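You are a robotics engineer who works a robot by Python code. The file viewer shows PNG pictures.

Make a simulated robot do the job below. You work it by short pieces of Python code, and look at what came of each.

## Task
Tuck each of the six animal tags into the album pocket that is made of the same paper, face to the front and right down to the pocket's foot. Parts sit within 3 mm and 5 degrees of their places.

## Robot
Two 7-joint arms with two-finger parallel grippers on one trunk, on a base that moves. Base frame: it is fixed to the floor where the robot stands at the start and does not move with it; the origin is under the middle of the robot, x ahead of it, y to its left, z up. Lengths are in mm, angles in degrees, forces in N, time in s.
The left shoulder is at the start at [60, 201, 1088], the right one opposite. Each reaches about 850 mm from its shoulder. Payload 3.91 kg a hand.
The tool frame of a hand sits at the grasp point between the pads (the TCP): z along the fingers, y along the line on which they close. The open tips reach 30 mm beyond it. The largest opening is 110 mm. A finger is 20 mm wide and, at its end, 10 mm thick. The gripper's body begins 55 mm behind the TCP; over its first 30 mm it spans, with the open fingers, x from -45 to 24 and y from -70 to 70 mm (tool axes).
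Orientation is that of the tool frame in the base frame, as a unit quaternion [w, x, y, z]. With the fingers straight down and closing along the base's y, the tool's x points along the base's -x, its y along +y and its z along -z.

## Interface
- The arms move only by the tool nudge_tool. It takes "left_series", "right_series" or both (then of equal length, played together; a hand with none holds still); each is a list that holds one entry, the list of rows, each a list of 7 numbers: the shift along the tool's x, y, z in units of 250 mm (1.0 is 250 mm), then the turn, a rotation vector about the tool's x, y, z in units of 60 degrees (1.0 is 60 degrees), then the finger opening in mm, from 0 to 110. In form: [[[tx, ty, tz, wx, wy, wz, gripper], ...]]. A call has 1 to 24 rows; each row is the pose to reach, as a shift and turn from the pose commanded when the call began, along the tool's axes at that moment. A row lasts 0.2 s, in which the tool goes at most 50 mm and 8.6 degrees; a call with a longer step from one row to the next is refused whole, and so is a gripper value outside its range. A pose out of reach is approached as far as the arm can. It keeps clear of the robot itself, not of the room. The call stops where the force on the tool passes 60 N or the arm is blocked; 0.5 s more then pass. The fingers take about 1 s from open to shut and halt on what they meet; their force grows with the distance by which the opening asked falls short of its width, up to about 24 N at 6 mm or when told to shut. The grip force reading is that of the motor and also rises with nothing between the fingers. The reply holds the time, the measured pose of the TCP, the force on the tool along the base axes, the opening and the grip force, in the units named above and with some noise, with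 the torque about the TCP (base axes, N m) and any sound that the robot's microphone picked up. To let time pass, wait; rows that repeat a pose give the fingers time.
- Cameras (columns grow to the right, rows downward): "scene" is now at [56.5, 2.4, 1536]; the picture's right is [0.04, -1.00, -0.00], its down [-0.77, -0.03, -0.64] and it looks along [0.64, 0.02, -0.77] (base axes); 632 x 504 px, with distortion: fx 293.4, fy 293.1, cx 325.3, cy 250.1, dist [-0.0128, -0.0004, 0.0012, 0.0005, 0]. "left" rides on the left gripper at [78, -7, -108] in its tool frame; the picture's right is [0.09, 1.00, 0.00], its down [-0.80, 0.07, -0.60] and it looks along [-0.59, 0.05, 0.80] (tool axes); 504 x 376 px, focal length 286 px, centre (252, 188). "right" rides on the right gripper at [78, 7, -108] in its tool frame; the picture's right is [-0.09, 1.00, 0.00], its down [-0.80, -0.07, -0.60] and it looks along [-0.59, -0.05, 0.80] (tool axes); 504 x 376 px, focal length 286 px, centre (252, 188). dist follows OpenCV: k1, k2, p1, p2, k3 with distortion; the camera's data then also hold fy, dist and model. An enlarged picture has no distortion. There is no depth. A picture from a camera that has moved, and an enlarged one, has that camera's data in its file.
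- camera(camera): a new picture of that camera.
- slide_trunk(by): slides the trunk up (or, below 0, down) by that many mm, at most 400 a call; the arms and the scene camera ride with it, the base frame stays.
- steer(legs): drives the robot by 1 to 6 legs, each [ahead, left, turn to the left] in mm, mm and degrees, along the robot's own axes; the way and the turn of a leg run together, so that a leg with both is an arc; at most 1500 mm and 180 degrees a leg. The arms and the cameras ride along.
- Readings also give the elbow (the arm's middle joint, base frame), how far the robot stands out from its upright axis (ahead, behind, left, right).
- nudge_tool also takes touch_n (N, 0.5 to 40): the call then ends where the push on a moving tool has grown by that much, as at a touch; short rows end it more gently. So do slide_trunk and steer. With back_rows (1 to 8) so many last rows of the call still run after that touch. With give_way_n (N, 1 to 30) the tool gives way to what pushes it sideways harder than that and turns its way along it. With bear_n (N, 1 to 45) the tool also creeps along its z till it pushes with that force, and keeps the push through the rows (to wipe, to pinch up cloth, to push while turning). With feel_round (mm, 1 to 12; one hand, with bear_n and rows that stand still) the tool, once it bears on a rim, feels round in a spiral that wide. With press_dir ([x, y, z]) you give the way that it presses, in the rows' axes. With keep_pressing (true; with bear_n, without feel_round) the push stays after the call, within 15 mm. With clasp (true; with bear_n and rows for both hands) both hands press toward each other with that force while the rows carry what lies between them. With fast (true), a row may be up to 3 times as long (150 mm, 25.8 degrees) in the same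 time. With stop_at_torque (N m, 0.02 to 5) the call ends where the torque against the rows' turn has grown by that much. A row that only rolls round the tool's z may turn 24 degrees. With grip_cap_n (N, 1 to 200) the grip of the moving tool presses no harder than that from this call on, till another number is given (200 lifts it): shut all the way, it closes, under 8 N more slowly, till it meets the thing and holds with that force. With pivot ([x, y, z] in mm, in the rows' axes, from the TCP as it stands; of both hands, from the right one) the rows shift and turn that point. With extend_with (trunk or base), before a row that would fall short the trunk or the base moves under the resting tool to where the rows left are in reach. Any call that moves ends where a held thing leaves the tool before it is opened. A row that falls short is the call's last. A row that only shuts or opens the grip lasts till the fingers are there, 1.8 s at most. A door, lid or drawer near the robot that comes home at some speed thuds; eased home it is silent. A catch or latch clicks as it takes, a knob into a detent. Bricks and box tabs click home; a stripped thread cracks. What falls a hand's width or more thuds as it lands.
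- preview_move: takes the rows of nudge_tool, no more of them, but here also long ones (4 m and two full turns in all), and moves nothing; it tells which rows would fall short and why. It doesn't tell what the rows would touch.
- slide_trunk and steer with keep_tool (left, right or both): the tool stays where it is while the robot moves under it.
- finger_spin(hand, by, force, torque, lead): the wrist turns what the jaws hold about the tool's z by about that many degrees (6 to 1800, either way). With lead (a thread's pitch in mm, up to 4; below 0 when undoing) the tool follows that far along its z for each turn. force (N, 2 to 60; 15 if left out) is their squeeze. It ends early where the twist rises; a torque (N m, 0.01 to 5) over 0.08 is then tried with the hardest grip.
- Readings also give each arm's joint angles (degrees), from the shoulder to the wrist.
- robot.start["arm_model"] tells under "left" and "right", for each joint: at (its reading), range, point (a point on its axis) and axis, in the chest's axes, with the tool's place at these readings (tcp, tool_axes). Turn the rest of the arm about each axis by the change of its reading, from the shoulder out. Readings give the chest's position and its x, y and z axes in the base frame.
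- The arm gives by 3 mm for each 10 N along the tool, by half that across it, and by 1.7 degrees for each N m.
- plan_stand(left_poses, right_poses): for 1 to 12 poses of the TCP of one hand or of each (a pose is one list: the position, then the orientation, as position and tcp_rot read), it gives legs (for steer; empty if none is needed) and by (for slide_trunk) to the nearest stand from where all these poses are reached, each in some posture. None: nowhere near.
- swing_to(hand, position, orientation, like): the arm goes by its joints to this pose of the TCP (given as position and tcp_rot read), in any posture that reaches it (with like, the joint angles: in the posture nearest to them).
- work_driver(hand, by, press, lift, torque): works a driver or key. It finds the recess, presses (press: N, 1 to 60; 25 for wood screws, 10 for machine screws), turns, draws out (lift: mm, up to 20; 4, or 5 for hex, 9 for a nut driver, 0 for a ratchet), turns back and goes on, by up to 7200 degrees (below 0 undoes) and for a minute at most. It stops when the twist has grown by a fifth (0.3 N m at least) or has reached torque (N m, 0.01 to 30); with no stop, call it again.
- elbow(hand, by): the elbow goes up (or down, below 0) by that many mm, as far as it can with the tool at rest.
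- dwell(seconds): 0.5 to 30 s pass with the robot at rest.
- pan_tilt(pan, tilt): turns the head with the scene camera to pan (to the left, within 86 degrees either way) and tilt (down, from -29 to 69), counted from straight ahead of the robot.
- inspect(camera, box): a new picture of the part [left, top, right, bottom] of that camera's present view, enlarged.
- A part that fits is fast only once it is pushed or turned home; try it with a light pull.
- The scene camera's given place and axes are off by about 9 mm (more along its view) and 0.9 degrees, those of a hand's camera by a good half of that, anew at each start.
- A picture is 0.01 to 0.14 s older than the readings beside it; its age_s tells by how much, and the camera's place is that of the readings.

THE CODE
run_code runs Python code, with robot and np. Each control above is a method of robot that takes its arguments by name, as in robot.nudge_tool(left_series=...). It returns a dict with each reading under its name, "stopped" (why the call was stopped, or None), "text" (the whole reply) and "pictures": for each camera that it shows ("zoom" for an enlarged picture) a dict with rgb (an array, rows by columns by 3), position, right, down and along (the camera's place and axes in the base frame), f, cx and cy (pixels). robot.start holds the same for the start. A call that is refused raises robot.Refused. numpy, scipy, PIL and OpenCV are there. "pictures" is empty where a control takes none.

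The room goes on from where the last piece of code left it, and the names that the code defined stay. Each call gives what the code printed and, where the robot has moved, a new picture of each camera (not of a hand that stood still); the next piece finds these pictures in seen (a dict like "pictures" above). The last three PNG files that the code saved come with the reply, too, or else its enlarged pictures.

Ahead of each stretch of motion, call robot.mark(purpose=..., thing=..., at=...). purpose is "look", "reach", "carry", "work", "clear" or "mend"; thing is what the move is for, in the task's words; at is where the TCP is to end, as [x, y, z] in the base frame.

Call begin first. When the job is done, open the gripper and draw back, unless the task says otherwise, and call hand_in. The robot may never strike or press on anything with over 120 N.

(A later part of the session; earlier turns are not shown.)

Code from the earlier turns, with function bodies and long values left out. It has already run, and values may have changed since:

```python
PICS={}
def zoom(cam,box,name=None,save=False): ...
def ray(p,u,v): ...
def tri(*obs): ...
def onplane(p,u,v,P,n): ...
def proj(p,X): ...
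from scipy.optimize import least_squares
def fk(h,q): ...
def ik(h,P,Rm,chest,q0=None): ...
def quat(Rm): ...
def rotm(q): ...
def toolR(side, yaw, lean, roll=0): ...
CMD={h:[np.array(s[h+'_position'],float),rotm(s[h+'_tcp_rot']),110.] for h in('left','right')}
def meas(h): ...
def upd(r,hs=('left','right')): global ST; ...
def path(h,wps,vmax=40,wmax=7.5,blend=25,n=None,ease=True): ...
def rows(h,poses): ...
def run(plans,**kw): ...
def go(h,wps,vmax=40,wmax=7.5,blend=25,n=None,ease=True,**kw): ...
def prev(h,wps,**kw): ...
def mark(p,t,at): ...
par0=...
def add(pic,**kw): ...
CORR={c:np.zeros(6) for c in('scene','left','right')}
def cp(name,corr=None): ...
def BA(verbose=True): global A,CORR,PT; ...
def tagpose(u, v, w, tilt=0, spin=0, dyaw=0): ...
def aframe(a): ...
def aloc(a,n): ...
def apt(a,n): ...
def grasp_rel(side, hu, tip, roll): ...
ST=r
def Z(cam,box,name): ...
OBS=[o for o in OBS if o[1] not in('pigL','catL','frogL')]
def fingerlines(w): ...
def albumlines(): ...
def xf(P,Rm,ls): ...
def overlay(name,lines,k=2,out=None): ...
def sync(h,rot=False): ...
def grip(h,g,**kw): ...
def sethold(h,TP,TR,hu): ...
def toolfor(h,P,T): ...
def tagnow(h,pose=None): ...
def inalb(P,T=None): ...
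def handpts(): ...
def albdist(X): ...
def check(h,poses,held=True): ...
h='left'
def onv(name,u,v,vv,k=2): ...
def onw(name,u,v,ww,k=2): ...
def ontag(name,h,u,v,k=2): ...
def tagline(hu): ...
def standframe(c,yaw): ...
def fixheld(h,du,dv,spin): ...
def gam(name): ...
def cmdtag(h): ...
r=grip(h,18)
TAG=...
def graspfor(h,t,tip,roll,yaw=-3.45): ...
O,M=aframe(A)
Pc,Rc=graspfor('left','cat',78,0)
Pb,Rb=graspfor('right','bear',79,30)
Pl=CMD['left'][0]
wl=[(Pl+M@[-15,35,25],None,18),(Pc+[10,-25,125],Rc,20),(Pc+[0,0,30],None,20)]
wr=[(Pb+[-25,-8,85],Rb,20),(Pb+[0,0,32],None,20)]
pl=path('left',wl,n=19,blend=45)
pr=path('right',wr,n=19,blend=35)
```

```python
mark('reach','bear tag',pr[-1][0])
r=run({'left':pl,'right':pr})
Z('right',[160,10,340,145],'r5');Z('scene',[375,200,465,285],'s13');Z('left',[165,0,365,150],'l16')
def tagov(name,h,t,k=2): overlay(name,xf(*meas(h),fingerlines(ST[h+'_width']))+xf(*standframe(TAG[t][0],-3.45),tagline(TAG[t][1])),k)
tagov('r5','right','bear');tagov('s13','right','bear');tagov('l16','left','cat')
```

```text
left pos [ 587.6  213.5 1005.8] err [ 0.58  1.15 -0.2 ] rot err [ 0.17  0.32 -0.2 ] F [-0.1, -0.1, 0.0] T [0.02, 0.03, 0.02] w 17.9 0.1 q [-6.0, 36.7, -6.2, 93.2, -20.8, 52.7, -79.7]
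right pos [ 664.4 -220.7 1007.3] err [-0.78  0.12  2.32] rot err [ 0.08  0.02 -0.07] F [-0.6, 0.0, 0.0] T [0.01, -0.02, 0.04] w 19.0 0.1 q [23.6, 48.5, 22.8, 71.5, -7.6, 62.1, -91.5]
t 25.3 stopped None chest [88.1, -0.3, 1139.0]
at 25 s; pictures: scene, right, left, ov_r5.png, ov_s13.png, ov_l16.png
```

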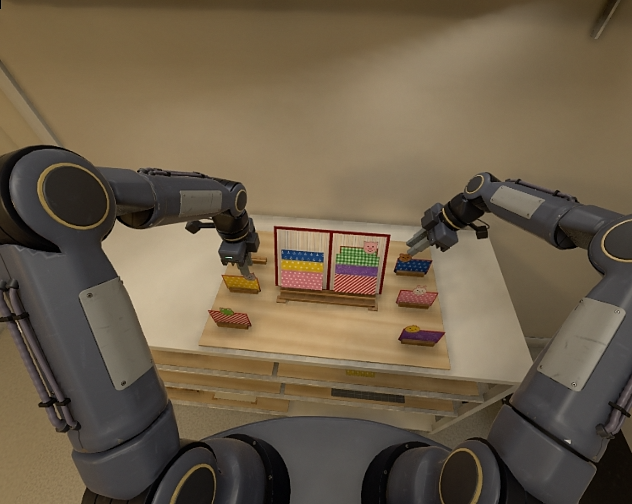

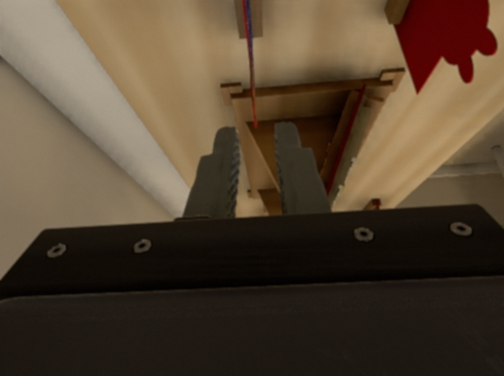

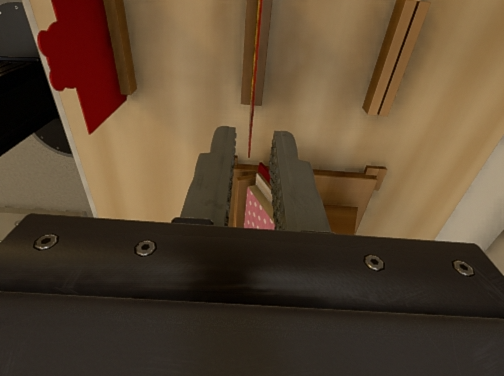

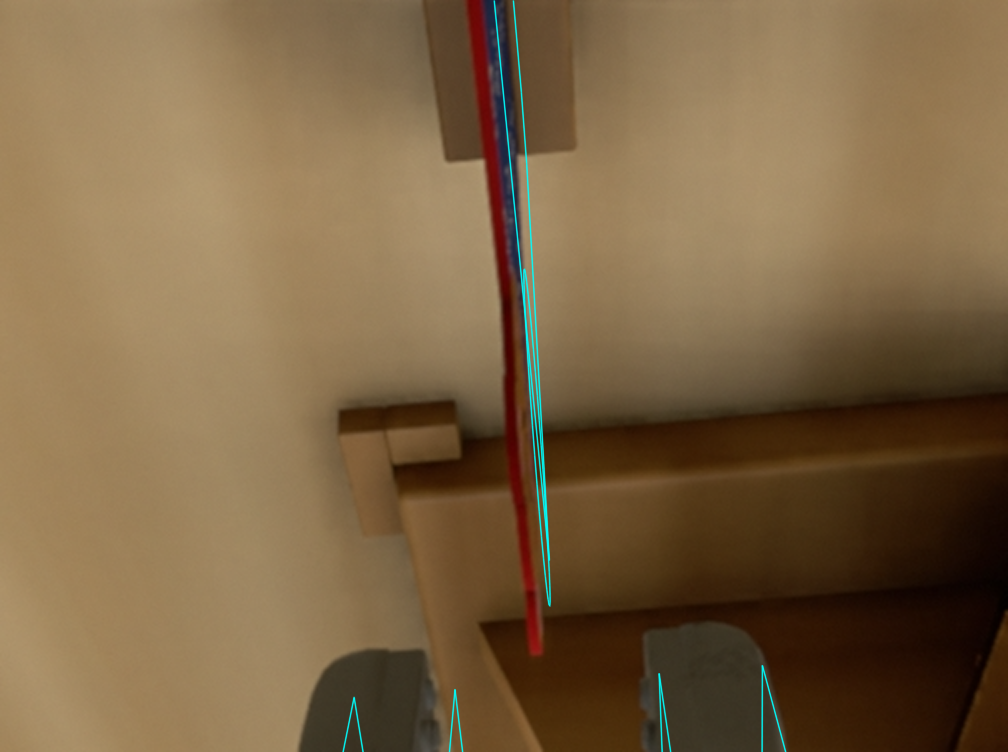

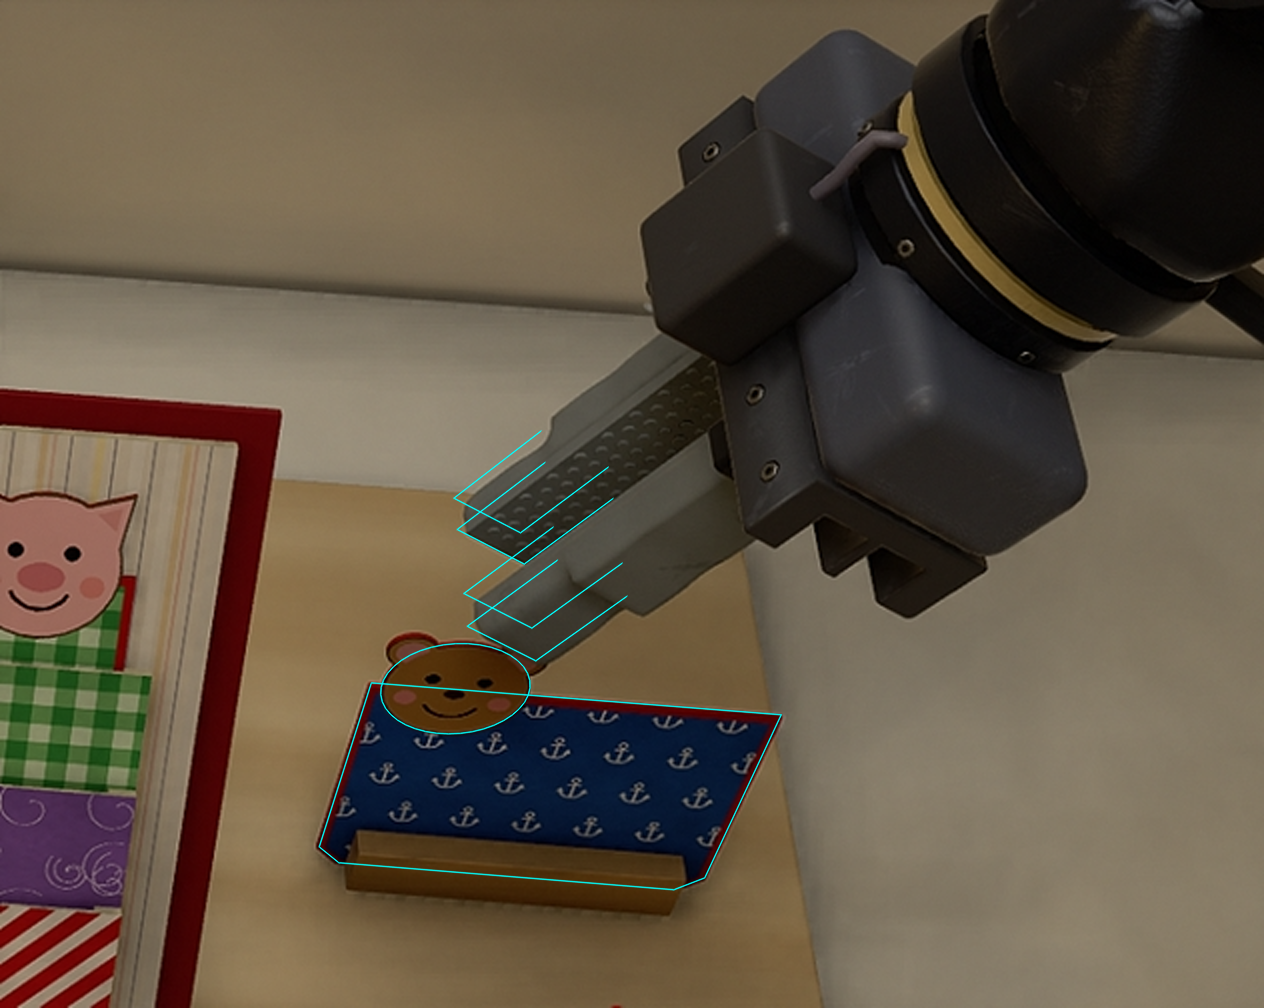

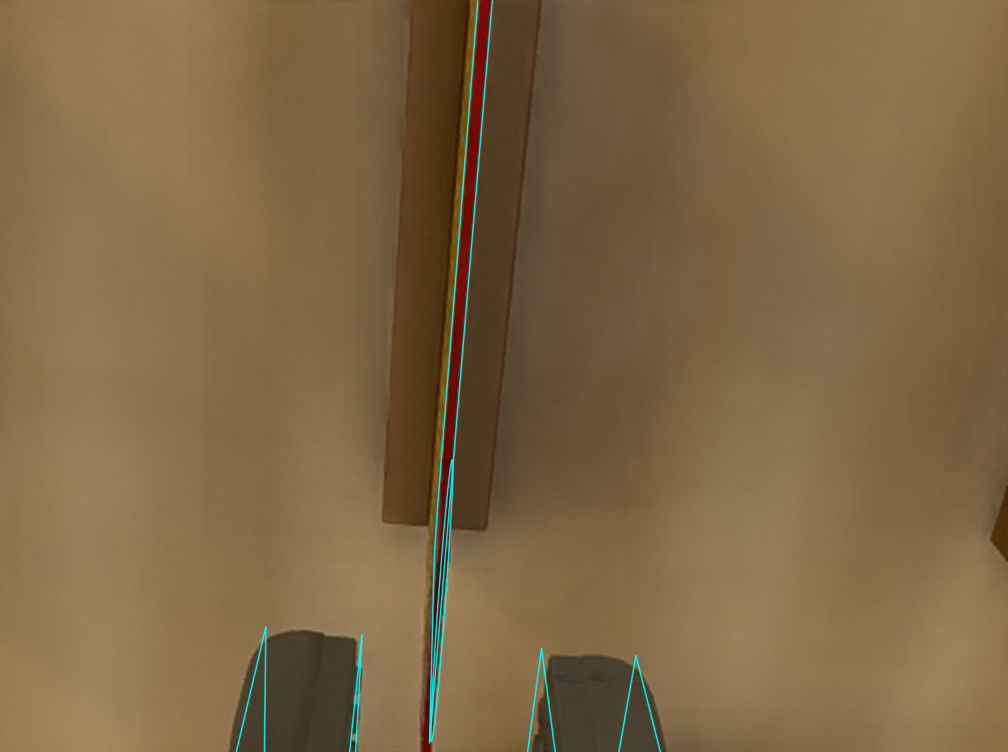

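```python
TIPS=[('r5',535/2,641.5/2),('l16',453.5/2,647.5/2),('l7',238,303)]
def BA(verbose=True):
    global A,CORR,PT
    free=sorted({n for _,n,_,_ in OBS if '_' not in n})
    X0=[tri(*[(PICS[p],u,v) for p,m,u,v in OBS if m==n])[0] for n in free]
    keys=list(par0);x0=np.r_[[A[k] for k in keys],np.zeros(18),np.ravel(X0)]
    def un(x):
        a=dict(zip(keys,x));k=len(keys);c={n:x[k+6*i:k+6*i+6] for i,n in enumerate(('scene','left','right'))}
        return a,c,dict(zip(free,x[k+18:].reshape(-1,3)))
    def f(x):
        a,c,pt=un(x);cs={p:cp(p,c) for p in {o[0] for o in OBS+TIPS}};r=[]
        for p,n,u,v in OBS:r+=list((proj(cs[p],pt[n] if n in pt else apt(a,n))-[u,v])/1.2)
        for p,u,v in TIPS:
            P,Rm=PICS[p]['tool'];r+=list((proj(cs[p],P+Rm@[9.5,0,29.5])-[u,v])/[2,3])
        r.append((a['t']-2.95)/.05)
        for n in c:r+=list(c[n]/(np.array([5,5,8,.5,.5,.5])*(1 if n=='scene' else .55)))
        return np.array(r)
    r=least_squares(f,x0);A,CORR,PT=un(r.x)
    if verbose:
        print({k:round(float(A[k]),2) for k in keys});print(CORR)
        e=r.fun[:2*len(OBS+TIPS)].reshape(-1,2)*1.2;print('rms',np.sqrt((e**2).mean()),[(o[:2],x.round(1)) for o,x in zip(OBS+TIPS,e) if np.abs(x).max()>2.5])
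A_old,CORR_old=dict(A),dict(CORR)
BA()
def standmeas(name,t,ps,vv,k=2):
    TP,TR=standframe(TAG[t][0],-3.45)
    return [(onplane(cp(name),(u+.5)/k-.5,(v+.5)/k-.5,TP+TR[:,1]*vv,TR[:,1])-TP)@TR for u,v in ps]
print('bear top',standmeas('r5','bear',[(476,0),(504,260)],72),'holder',standmeas('r5','bear',[(445,161),(576,149),(425,0),(571,0)],20))
print('cat top',standmeas('l16','cat',[(485,0),(448,450)],72),'holder',standmeas('l16','cat',[(382,522),(487,530),(412,0),(543,0)],20))
for t in('bear','pink','pur'):
    d=PT[t+'L']-PT[t+'R'];print(t,(PT[t+'L']+PT[t+'R'])/2,np.degrees(np.arctan2(-d[0],d[1])))
tagov('r5','right','bear')
```

```text
{'ax': 584.49, 'ay': 6.11, 'az': 898.86, 'yaw': -3.32, 'lean': 25.01, 'uo': 125.81, 'ui': 15.94, 'v1': 53.95, 'dv': 27.78, 't': 2.94, 'pu': 136.96, 'pi': 4.66, 'pv': 162.89, 'pv0': -1.6, 'cu': 145.49, 'cv': 169.75, 'cv0': -5.4, 'cw': -3.18}
{'scene': array([ 0.17, -4.2 , 13.7 , -0.  ,  0.32, -0.27]), 'left': array([-1.92,  2.69,  8.03,  0.12, -0.17,  0.05]), 'right': array([ 0.2 ,  6.47,  3.63,  0.32, -0.69, -0.38])}
rms 0.7393886824992375 [(('r1', 'pb_R_o'), array([-3.2,  0.9]))]
bear top [array([18.19, 72.  , -0.13]), array([-7.57, 72.  , -0.18])] holder [array([-37.43,  20.  ,  -8.77]), array([-37.57,  20.  ,   7.84]), array([-16.42,  20.  ,  -8.45]), array([-18.22,  20.  ,   8.22])]
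cat top [array([-34.84,  72.  ,   0.78]), array([ 9.41, 72.  ,  0.71])] holder [array([37.62, 20.  ,  8.85]), array([37.52, 20.  , -7.78]), array([-31.51,  20.  ,   8.93]), array([-32.89,  20.  ,  -7.95])]
bear [ 664.77 -233.15  940.65] -3.7720492144848508
pink [ 560.08 -226.97  940.92] -3.6024999469696946
pur [ 453.8  -220.31  941.8 ] -3.9489137150031484
at 25 s; pictures: ov_r5.png
```

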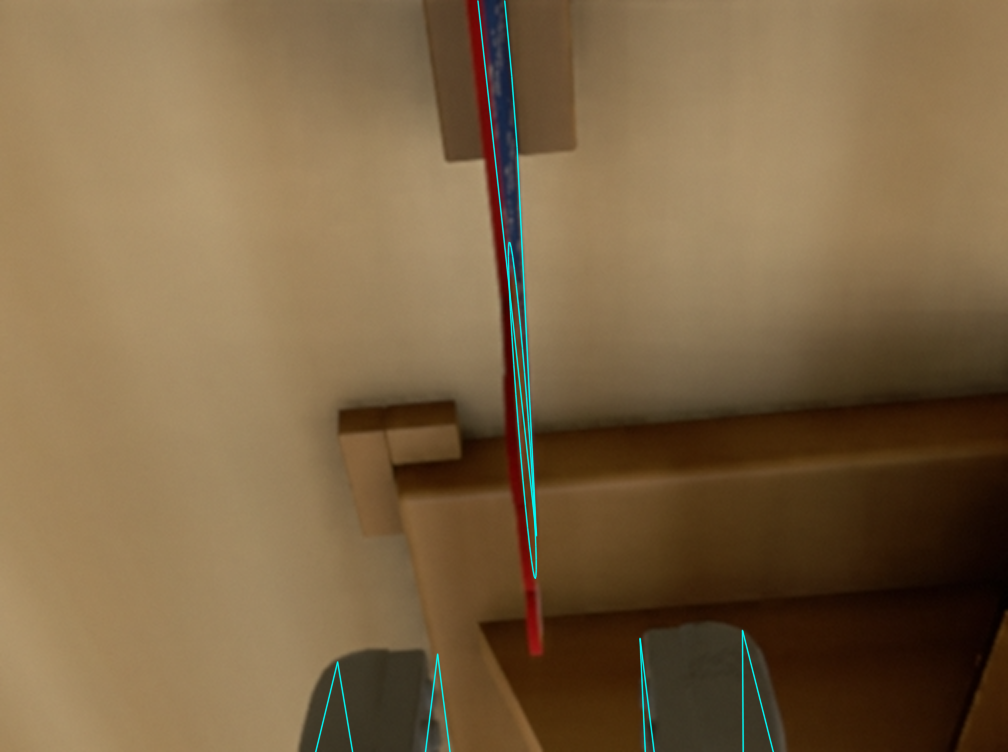

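```python
TAG['bear']=([664.7,-233.2,940.7],-28);TAG['cat']=([588.2,240.5,940.7],28)
h='right';sync(h)
Pb,Rb=graspfor(h,'bear',79,30)
mark('reach','bear tag',Pb)
r=go(h,[(Pb,Rb,14)],vmax=15);r=grip(h,0)
sethold(h,*standframe(TAG['bear'][0],-3.45),-28)
Z('scene',[380,220,450,285],'s14');tagov('s14',h,'bear')
wps=[(CMD[h][0]+[0,0,62],None,0),(*toolfor(h,*tagpose(225,125,28,12)),0),(*toolfor(h,*tagpose(-38,126,25,8)),0),(*toolfor(h,*tagpose(-70.9,117,3.5,2.3)),0)]
pl=path(h,wps,vmax=28,blend=30);check(h,pl)
print(robot.preview_move(right_series=[rows(h,pl)])['text'])
```

```text
right pos [ 666.1 -220.   972.5] err [ 0.62  0.22 -1.18] rot err [0.18 0.23 0.07] F [0.8, 0.0, -0.4] T [-0.01, 0.0, 0.01] w 13.1 0.0 q [24.3, 52.0, 22.1, 71.5, -8.3, 59.1, -92.8]
t 27.1 stopped None chest [88.1, -0.3, 1139.0]
right pos [ 666.2 -221.3  973.1] err [ 0.72 -1.08 -0.58] rot err [ 0.17 -0.13  0.15] F [-0.9, 0.9, 0.7] T [0.06, 0.01, 0.01] w 0.2 24.3 q [24.5, 51.8, 22.3, 71.9, -8.3, 58.6, -93.1]
t 27.9 stopped None chest [88.1, -0.3, 1139.0]
held [-11.97 104.4    0.  ] 30.179653249570748 tip [-27.05  78.47   0.  ]
[ 665. -220.  983.] 59 [ 665. -232.  878.] 59
[ 665. -220. 1001.] 56 [ 665. -232.  896.] 54
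[ 664. -220. 1027.] 52 [ 662. -232.  923.] 46
[ 657. -218. 1053.] 50 [ 651. -230.  949.] 38
[ 646. -215. 1078.] 48 [ 634. -227.  974.] 36
[ 634. -212. 1102.] 53 [ 616. -223.  999.] 34
[ 626. -198. 1122.] 58 [ 602. -209. 1020.] 32
[ 627. -172. 1125.] 49 [ 602. -182. 1024.] 28
[ 629. -145. 1125.] 43 [ 603. -155. 1024.] 24
[ 632. -118. 1125.] 42 [ 605. -128. 1024.] 24
[ 635.  -91. 1125.] 42 [ 607. -102. 1024.] 23
[ 637.  -64. 1124.] 41 [ 609.  -75. 1024.] 23
[ 640.  -37. 1124.] 41 [ 611.  -48. 1024.] 23
[ 642.  -11. 1124.] 40 [ 613.  -21. 1024.] 23
[ 645.   16. 1124.] 40 [ 615.    6. 1024.] 23
[ 649.   43. 1123.] 38 [ 617.   33. 1023.] 22
[ 660.   66. 1115.] 29 [ 625.   56. 1016.] 14
[ 670.   78. 1107.] 23 [ 631.   68. 1010.] 8
[ 676.   84. 1103.] 21 [ 635.   74. 1006.] 3
every row is in reach
at 28 s; pictures: scene, right, ov_s14.png
```

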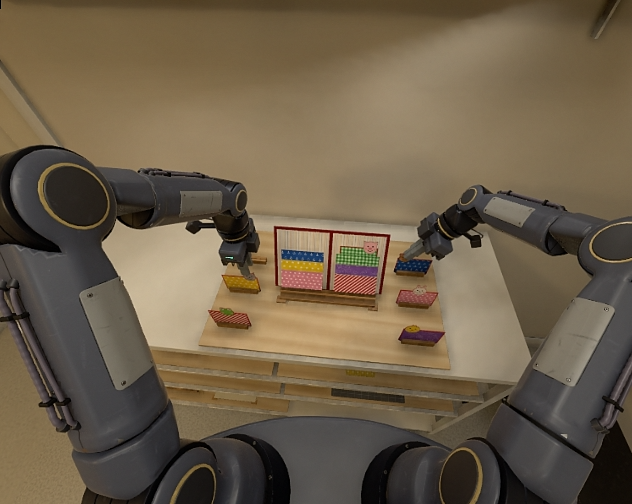

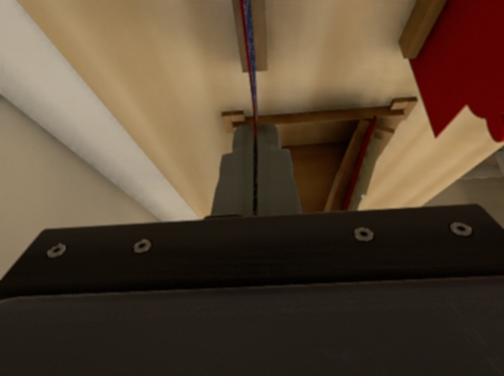

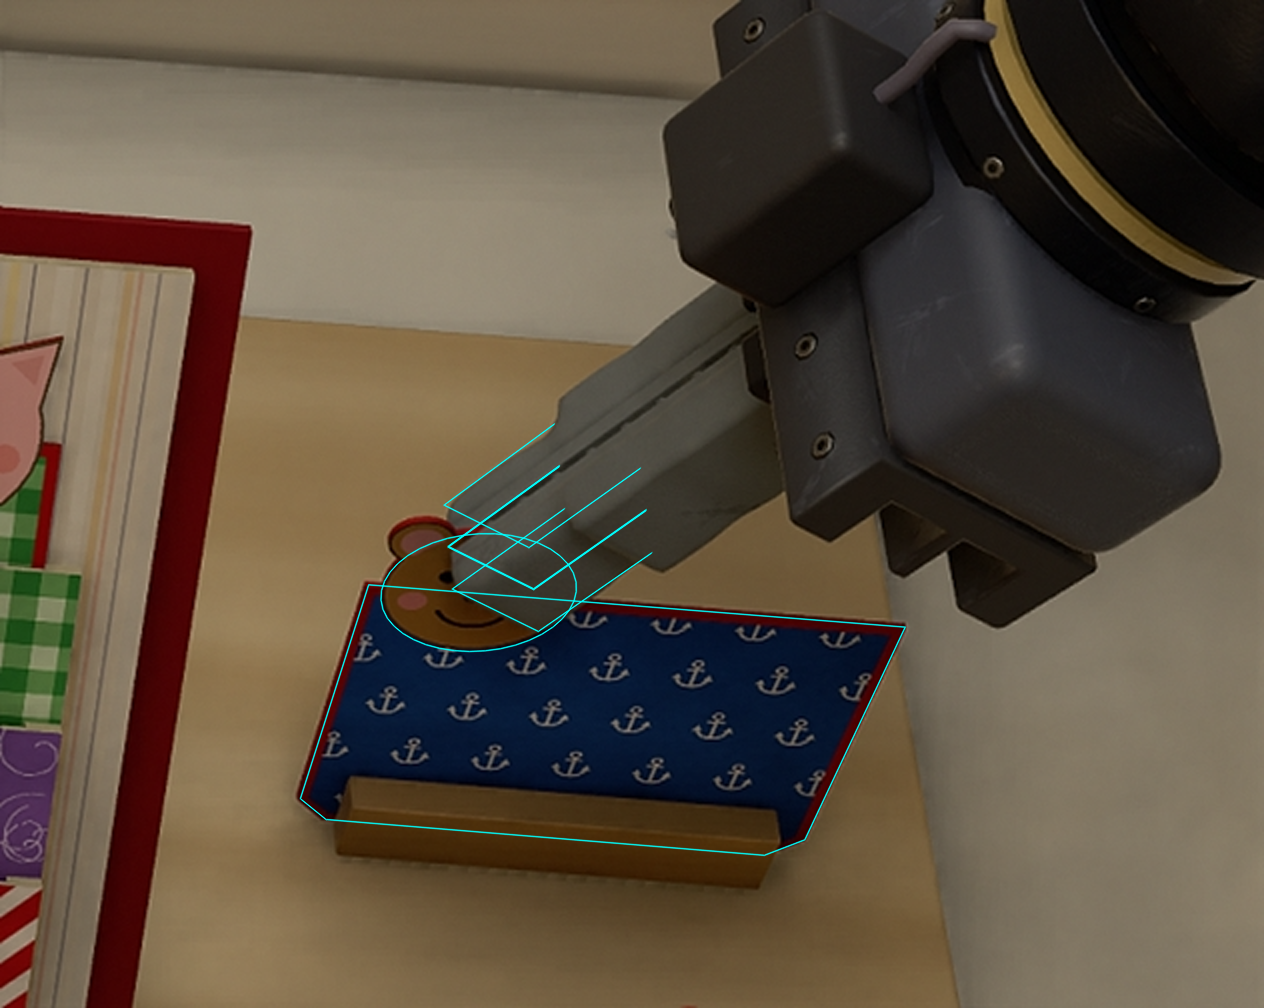

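```python
mark('carry','bear tag',pl[-1][0])
r=run({h:pl});print(inalb(*tagnow(h)))
Z('right',[206,0,290,63],'r6');gam('r6');Z('scene',[262,205,342,275],'s15');gam('s15')
```

```text
right pos [ 676.2   83.3 1101.2] err [ 0.45 -0.52 -1.47] rot err [-0.08 -0.19 -0.01] F [0.1, -0.5, -0.6] T [0.0, -0.04, -0.01] w 0.2 24.0 q [-14.3, 71.9, 22.8, 28.5, -3.1, 92.5, -53.3]
t 32.7 stopped None chest [87.6, -0.1, 1139.3]
(array([-70.31, 115.89,   2.1 ]), array([-0.04,  2.49,  0.05]))
at 33 s; pictures: scene, right, r6.png, s15.png
```

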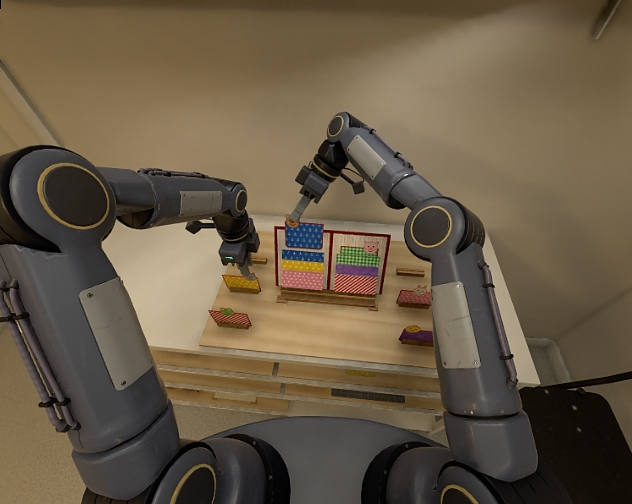

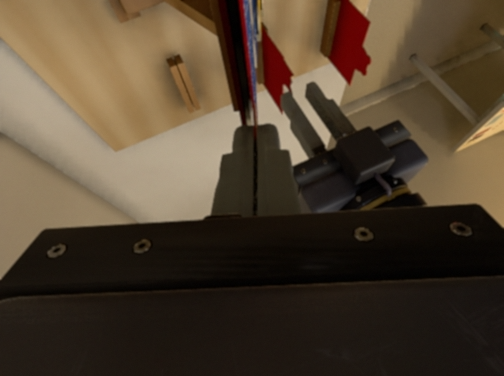

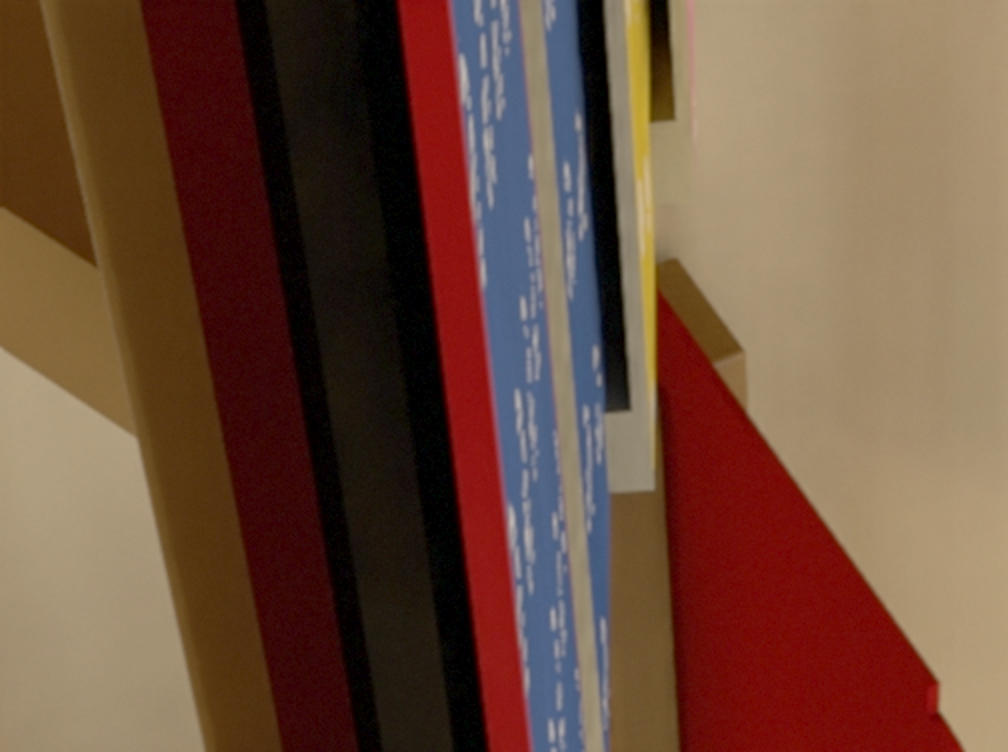

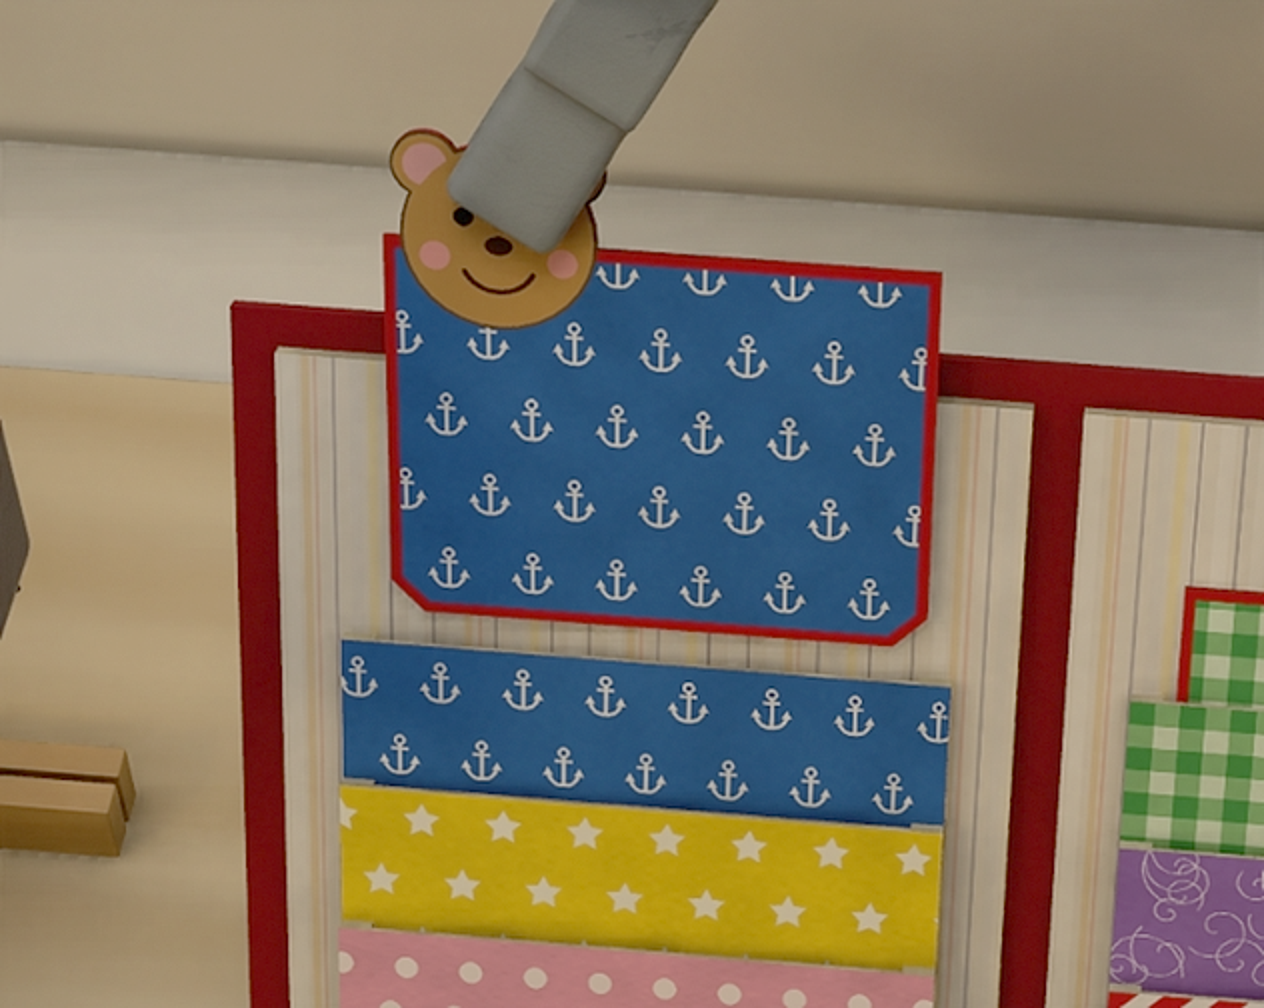

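```python
for nm,vv,ps in[('tag bot',116,[(520,0),(586,752)]),('blue front',109.5,[(541,0),(604,752)]),('yel front',81.7,[(623,0),(655,490)]),('yel in',81.7,[(602,0),(630,410)]),('pink front',54,[(686,0),(695,202)]),('tag top f',188,[(449,0),(532,752)]),('page',163,[(353,0),(453,752)])]:
    print(nm,[onv('r6',*q,vv) for q in ps])
for q,w in[((384,233),6),((942,272),6),((392,577),3),((927,616),3),((424,610),2.7),((891,645),2.7),((342,640),2.9),((951,686),2.9)]:print(q,onw('s15',*q,w))
print(cmdtag(h))
```

```text
tag bot [array([-71.9 , 116.  ,   1.07]), array([-116.88,  116.  ,    0.82])]
blue front [array([-76.17, 109.5 ,   1.62]), array([-122.93,  109.5 ,    1.44])]
yel front [array([-94.46,  81.7 ,   4.4 ]), array([-127.04,   81.7 ,    4.38])]
yel in [array([-94.37,  81.7 ,   3.19]), array([-120.97,   81.7 ,    3.11])]
pink front [array([-112.69,   54.  ,    7.26]), array([-126.75,   54.  ,    7.19])]
tag top f [array([-25.36, 188.  ,   4.66]), array([-50.62, 188.  ,   4.62])]
page [array([-41.18, 163.  ,  -1.04]), array([-73.3 , 163.  ,  -1.19])]
(384, 233) [-116.3   188.49    6.  ]
(942, 272) [-20.82 188.75   6.  ]
(392, 577) [-116.32  122.75    3.  ]
(927, 616) [-20.83 123.18   3.  ]
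(424, 610) [-110.69  116.63    2.7 ]
(891, 645) [-27.   116.85   2.7 ]
(342, 640) [-125.56  109.53    2.9 ]
(951, 686) [-15.99 109.82   2.9 ]
(array([-70.9, 117. ,   3.5]), array([0. , 2.3, 0. ]))
at 33 s; pictures: none, as the robot has not moved
```

```python
def tagrows(h,lst,g=0): return [(*toolfor(h,*tagpose(*a)),g) for a in lst]
pl=tagrows(h,[(-72,116,2.7,2.1,0,.05),(-73.1,114.5,2.15,2,0,.1),(-73.1,112,2.1,1.9,0,.1),(-73.1,109,2.1,1.8,0,.1),(-73.1,105,2.1,1.6,0,.1),(-73.1,101,2.15,1.4,0,.1),(-73.1,98.8,2.2,1.3,0,.1)])
mark('carry','bear tag',pl[-1][0])
r=run({h:pl},touch_n=3);print(inalb(*tagnow(h)))
Z('right',[206,0,290,63],'r7');gam('r7');Z('scene',[262,205,342,275],'s16');gam('s16')
```

```text
right pos [ 671.7   86.9 1083.5] err [ 0.68  0.61 -1.42] rot err [-0.24 -0.18  0.02] F [-0.6, 0.3, -0.7] T [0.0, 0.0, 0.01] w 0.2 24.3 q [-13.7, 72.5, 22.8, 31.2, -2.9, 90.3, -53.3]
t 34.7 stopped None chest [87.6, -0.0, 1139.3]
(array([-73.35,  97.84,   0.68]), array([0.02, 1.5 , 0.21]))
at 35 s; pictures: scene, right, r7.png, s16.png
```

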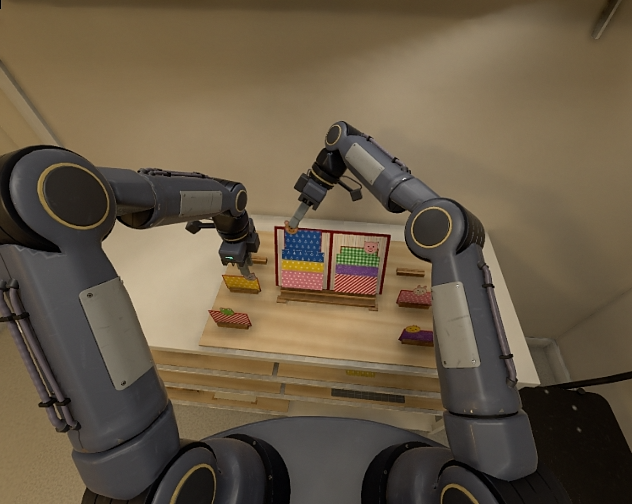

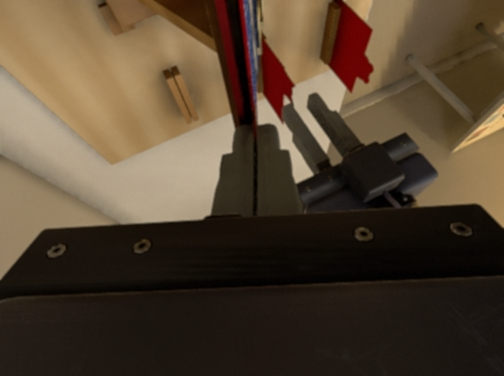

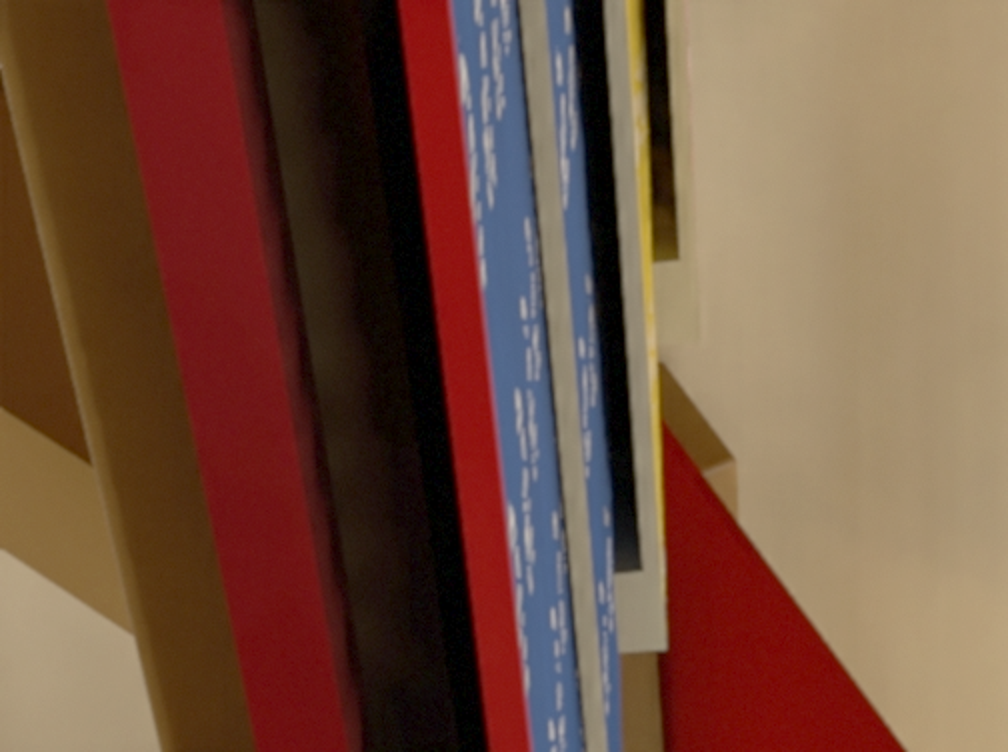

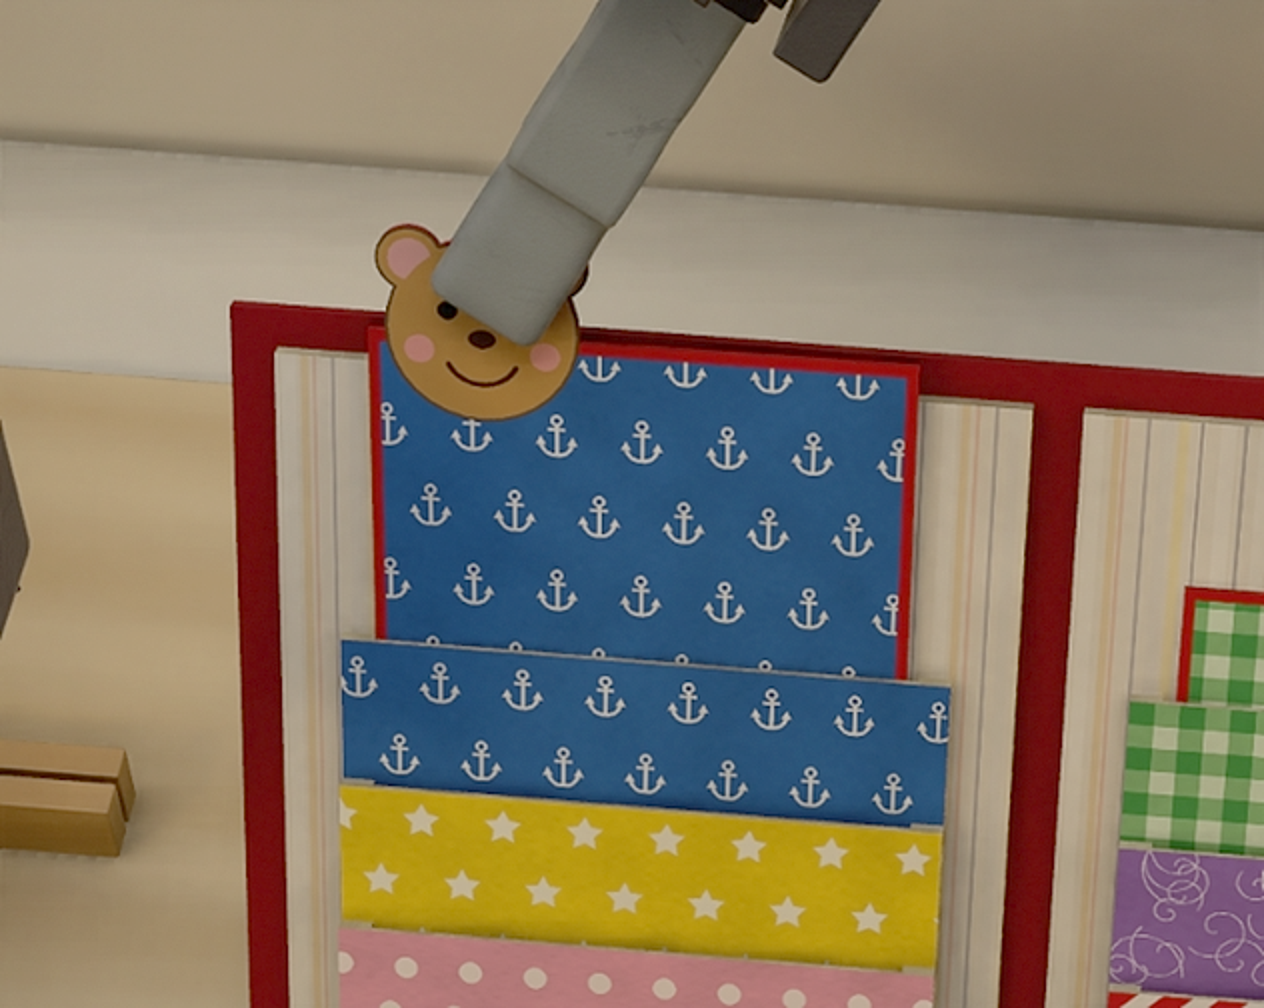

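```python
mark('clear','bear tag',CMD[h][0])
t0=ST['clock']
r=grip(h,6)
Z('scene',[262,215,342,295],'s17');gam('s17')
```

```text
right pos [ 671.7   86.9 1083.7] err [ 0.68  0.61 -1.22] rot err [-0.34 -0.06 -0.1 ] F [-0.2, 0.0, -0.8] T [-0.03, 0.0, -0.02] w 6.5 0.1 q [-13.7, 72.6, 22.8, 31.0, -2.9, 90.5, -53.3]
t 35.7 stopped None chest [87.6, -0.0, 1139.3]
at 36 s; pictures: scene, right, s17.png
```

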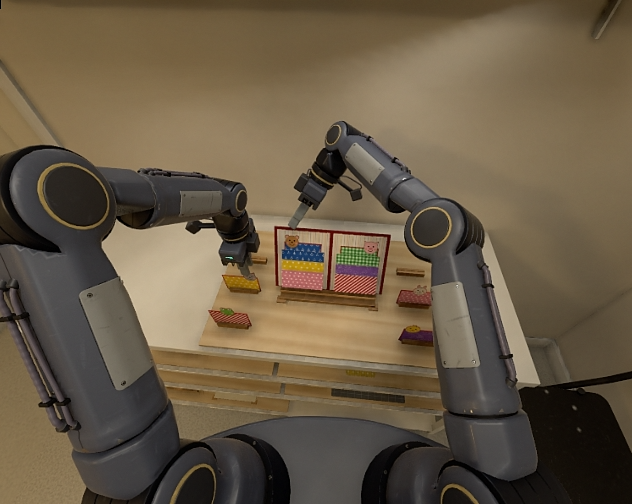

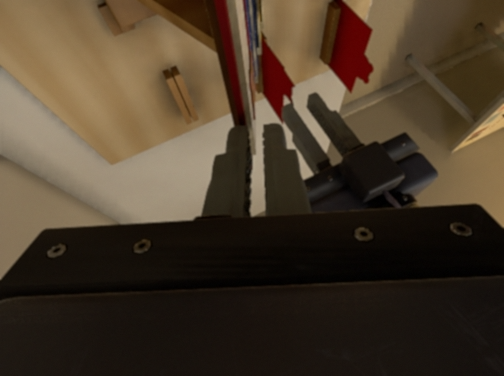

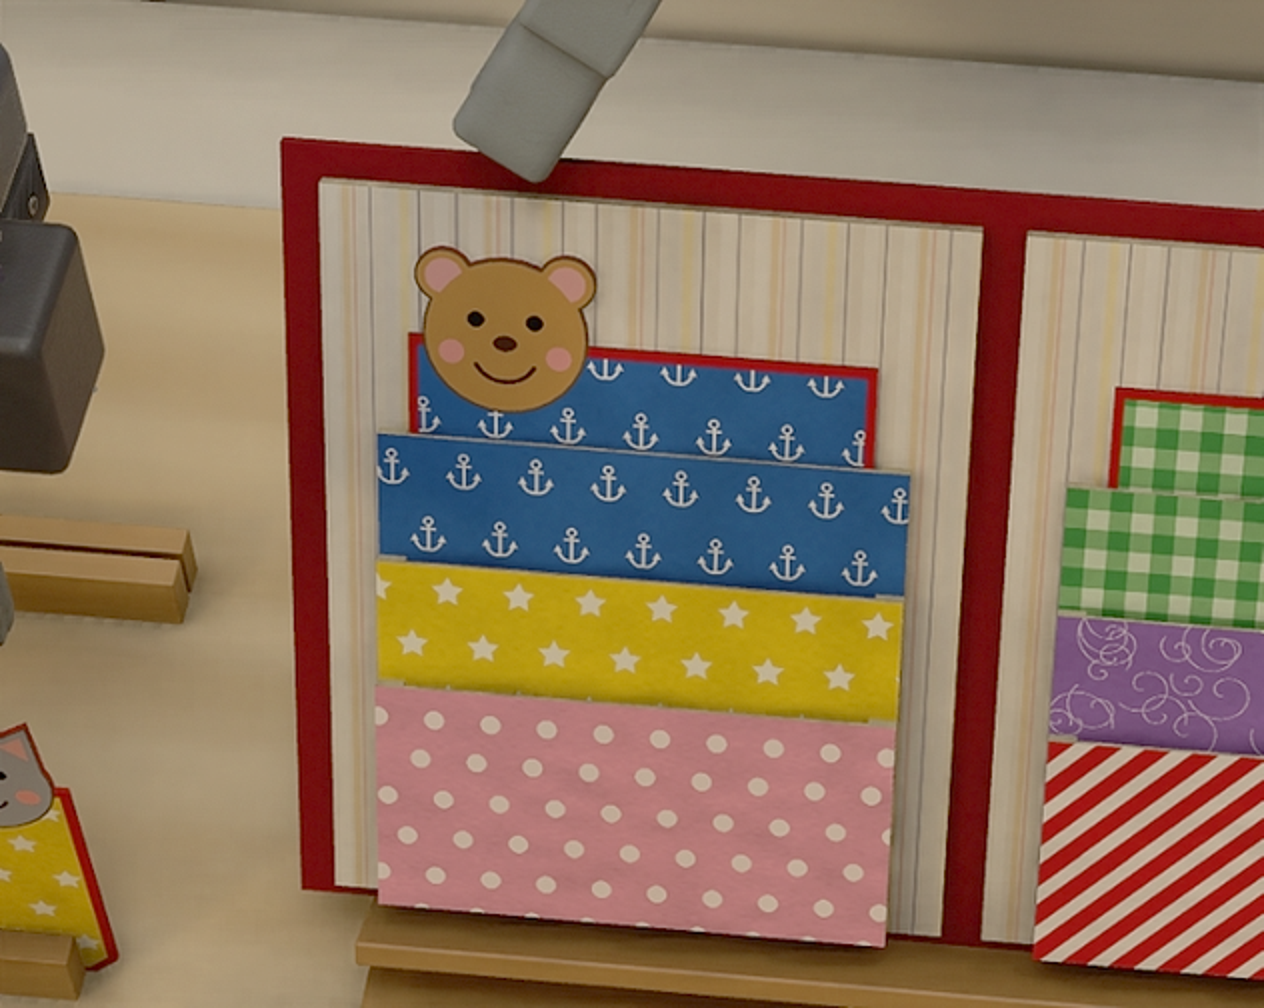

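```python
for q,w in[((408,333),1.3),((878,369),1.3),((377,433),2.9),((910,474),2.9)]:print(q,onw('s17',*q,w))
O,M=aframe(A)
TAG['chick']=([455.2,-220.5,940.7],-28);TAG['bunny']=([560,-226.9,940.7],0);TAG['frog']=([483.4,246.8,940.7],0)
Pk,Rk=graspfor('right','chick',79,0);Pc,Rc=graspfor('left','cat',79,0)
pr=path('right',[(CMD['right'][0]+M@[15,33,28],None,14),(Pk+[25,25,95],Rk,20),(Pk+[0,0,32],None,20)],n=17,blend=45)
check('right',pr,False)
sync('left')
pl=path('left',[(Pc,Rc,14)],n=7);pl=[tuple(CMD['left'])]*10+pl
mark('reach','chick tag and cat tag',pr[-1][0])
r=run({'left':pl,'right':pr})
Z('right',[160,10,360,160],'r8');Z('scene',[205,245,285,315],'s18');Z('left',[165,0,365,150],'l17')
tagov('r8','right','chick');tagov('s18','left','cat');tagov('l17','left','cat')
```

```text
(408, 333) [-119.43  131.95    1.3 ]
(878, 369) [-23.83 131.93   1.3 ]
(377, 433) [-125.82  109.76    2.9 ]
(910, 474) [-16.23 109.87   2.9 ]
[ 669.   83. 1093.] 9
[ 664.   78. 1110.] 24
[ 650.   60. 1123.] 40
[ 634.   38. 1119.] 42
[ 618.   17. 1114.] 48
[ 602.   -5. 1109.] 58
[ 586.  -26. 1104.] 68
[ 570.  -48. 1100.] 78
[ 554.  -70. 1095.] 81
[ 538.  -91. 1090.] 86
[ 522. -113. 1085.] 94
[ 506. -135. 1080.] 105
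[ 490. -155. 1072.] 113
[ 477. -172. 1056.] 115
[ 466. -183. 1034.] 114
[ 460. -189. 1018.] 112
[ 457. -193. 1010.] 110
left pos [587.6 210.4 979.7] err [ 1.08 -2.15  2.  ] rot err [ 0.09  0.4  -0.36] F [-0.4, -0.5, -0.1] T [-0.02, 0.01, -0.02] w 15.3 0.1 q [-5.5, 39.7, -6.5, 94.0, -21.4, 49.0, -78.8]
right pos [ 458.  -192.4 1008.5] err [ 1.12  0.15 -1.2 ] rot err [ 0.08 -0.08 -0.2 ] F [0.0, 0.3, 0.4] T [-0.03, 0.03, 0.01] w 20.3 0.1 q [2.5, 21.7, 10.1, 121.1, -34.2, 45.3, -53.3]
t 40.1 stopped None chest [86.6, -1.0, 1141.5]
at 40 s; pictures: scene, right, left, ov_r8.png, ov_s18.png, ov_l17.png
```

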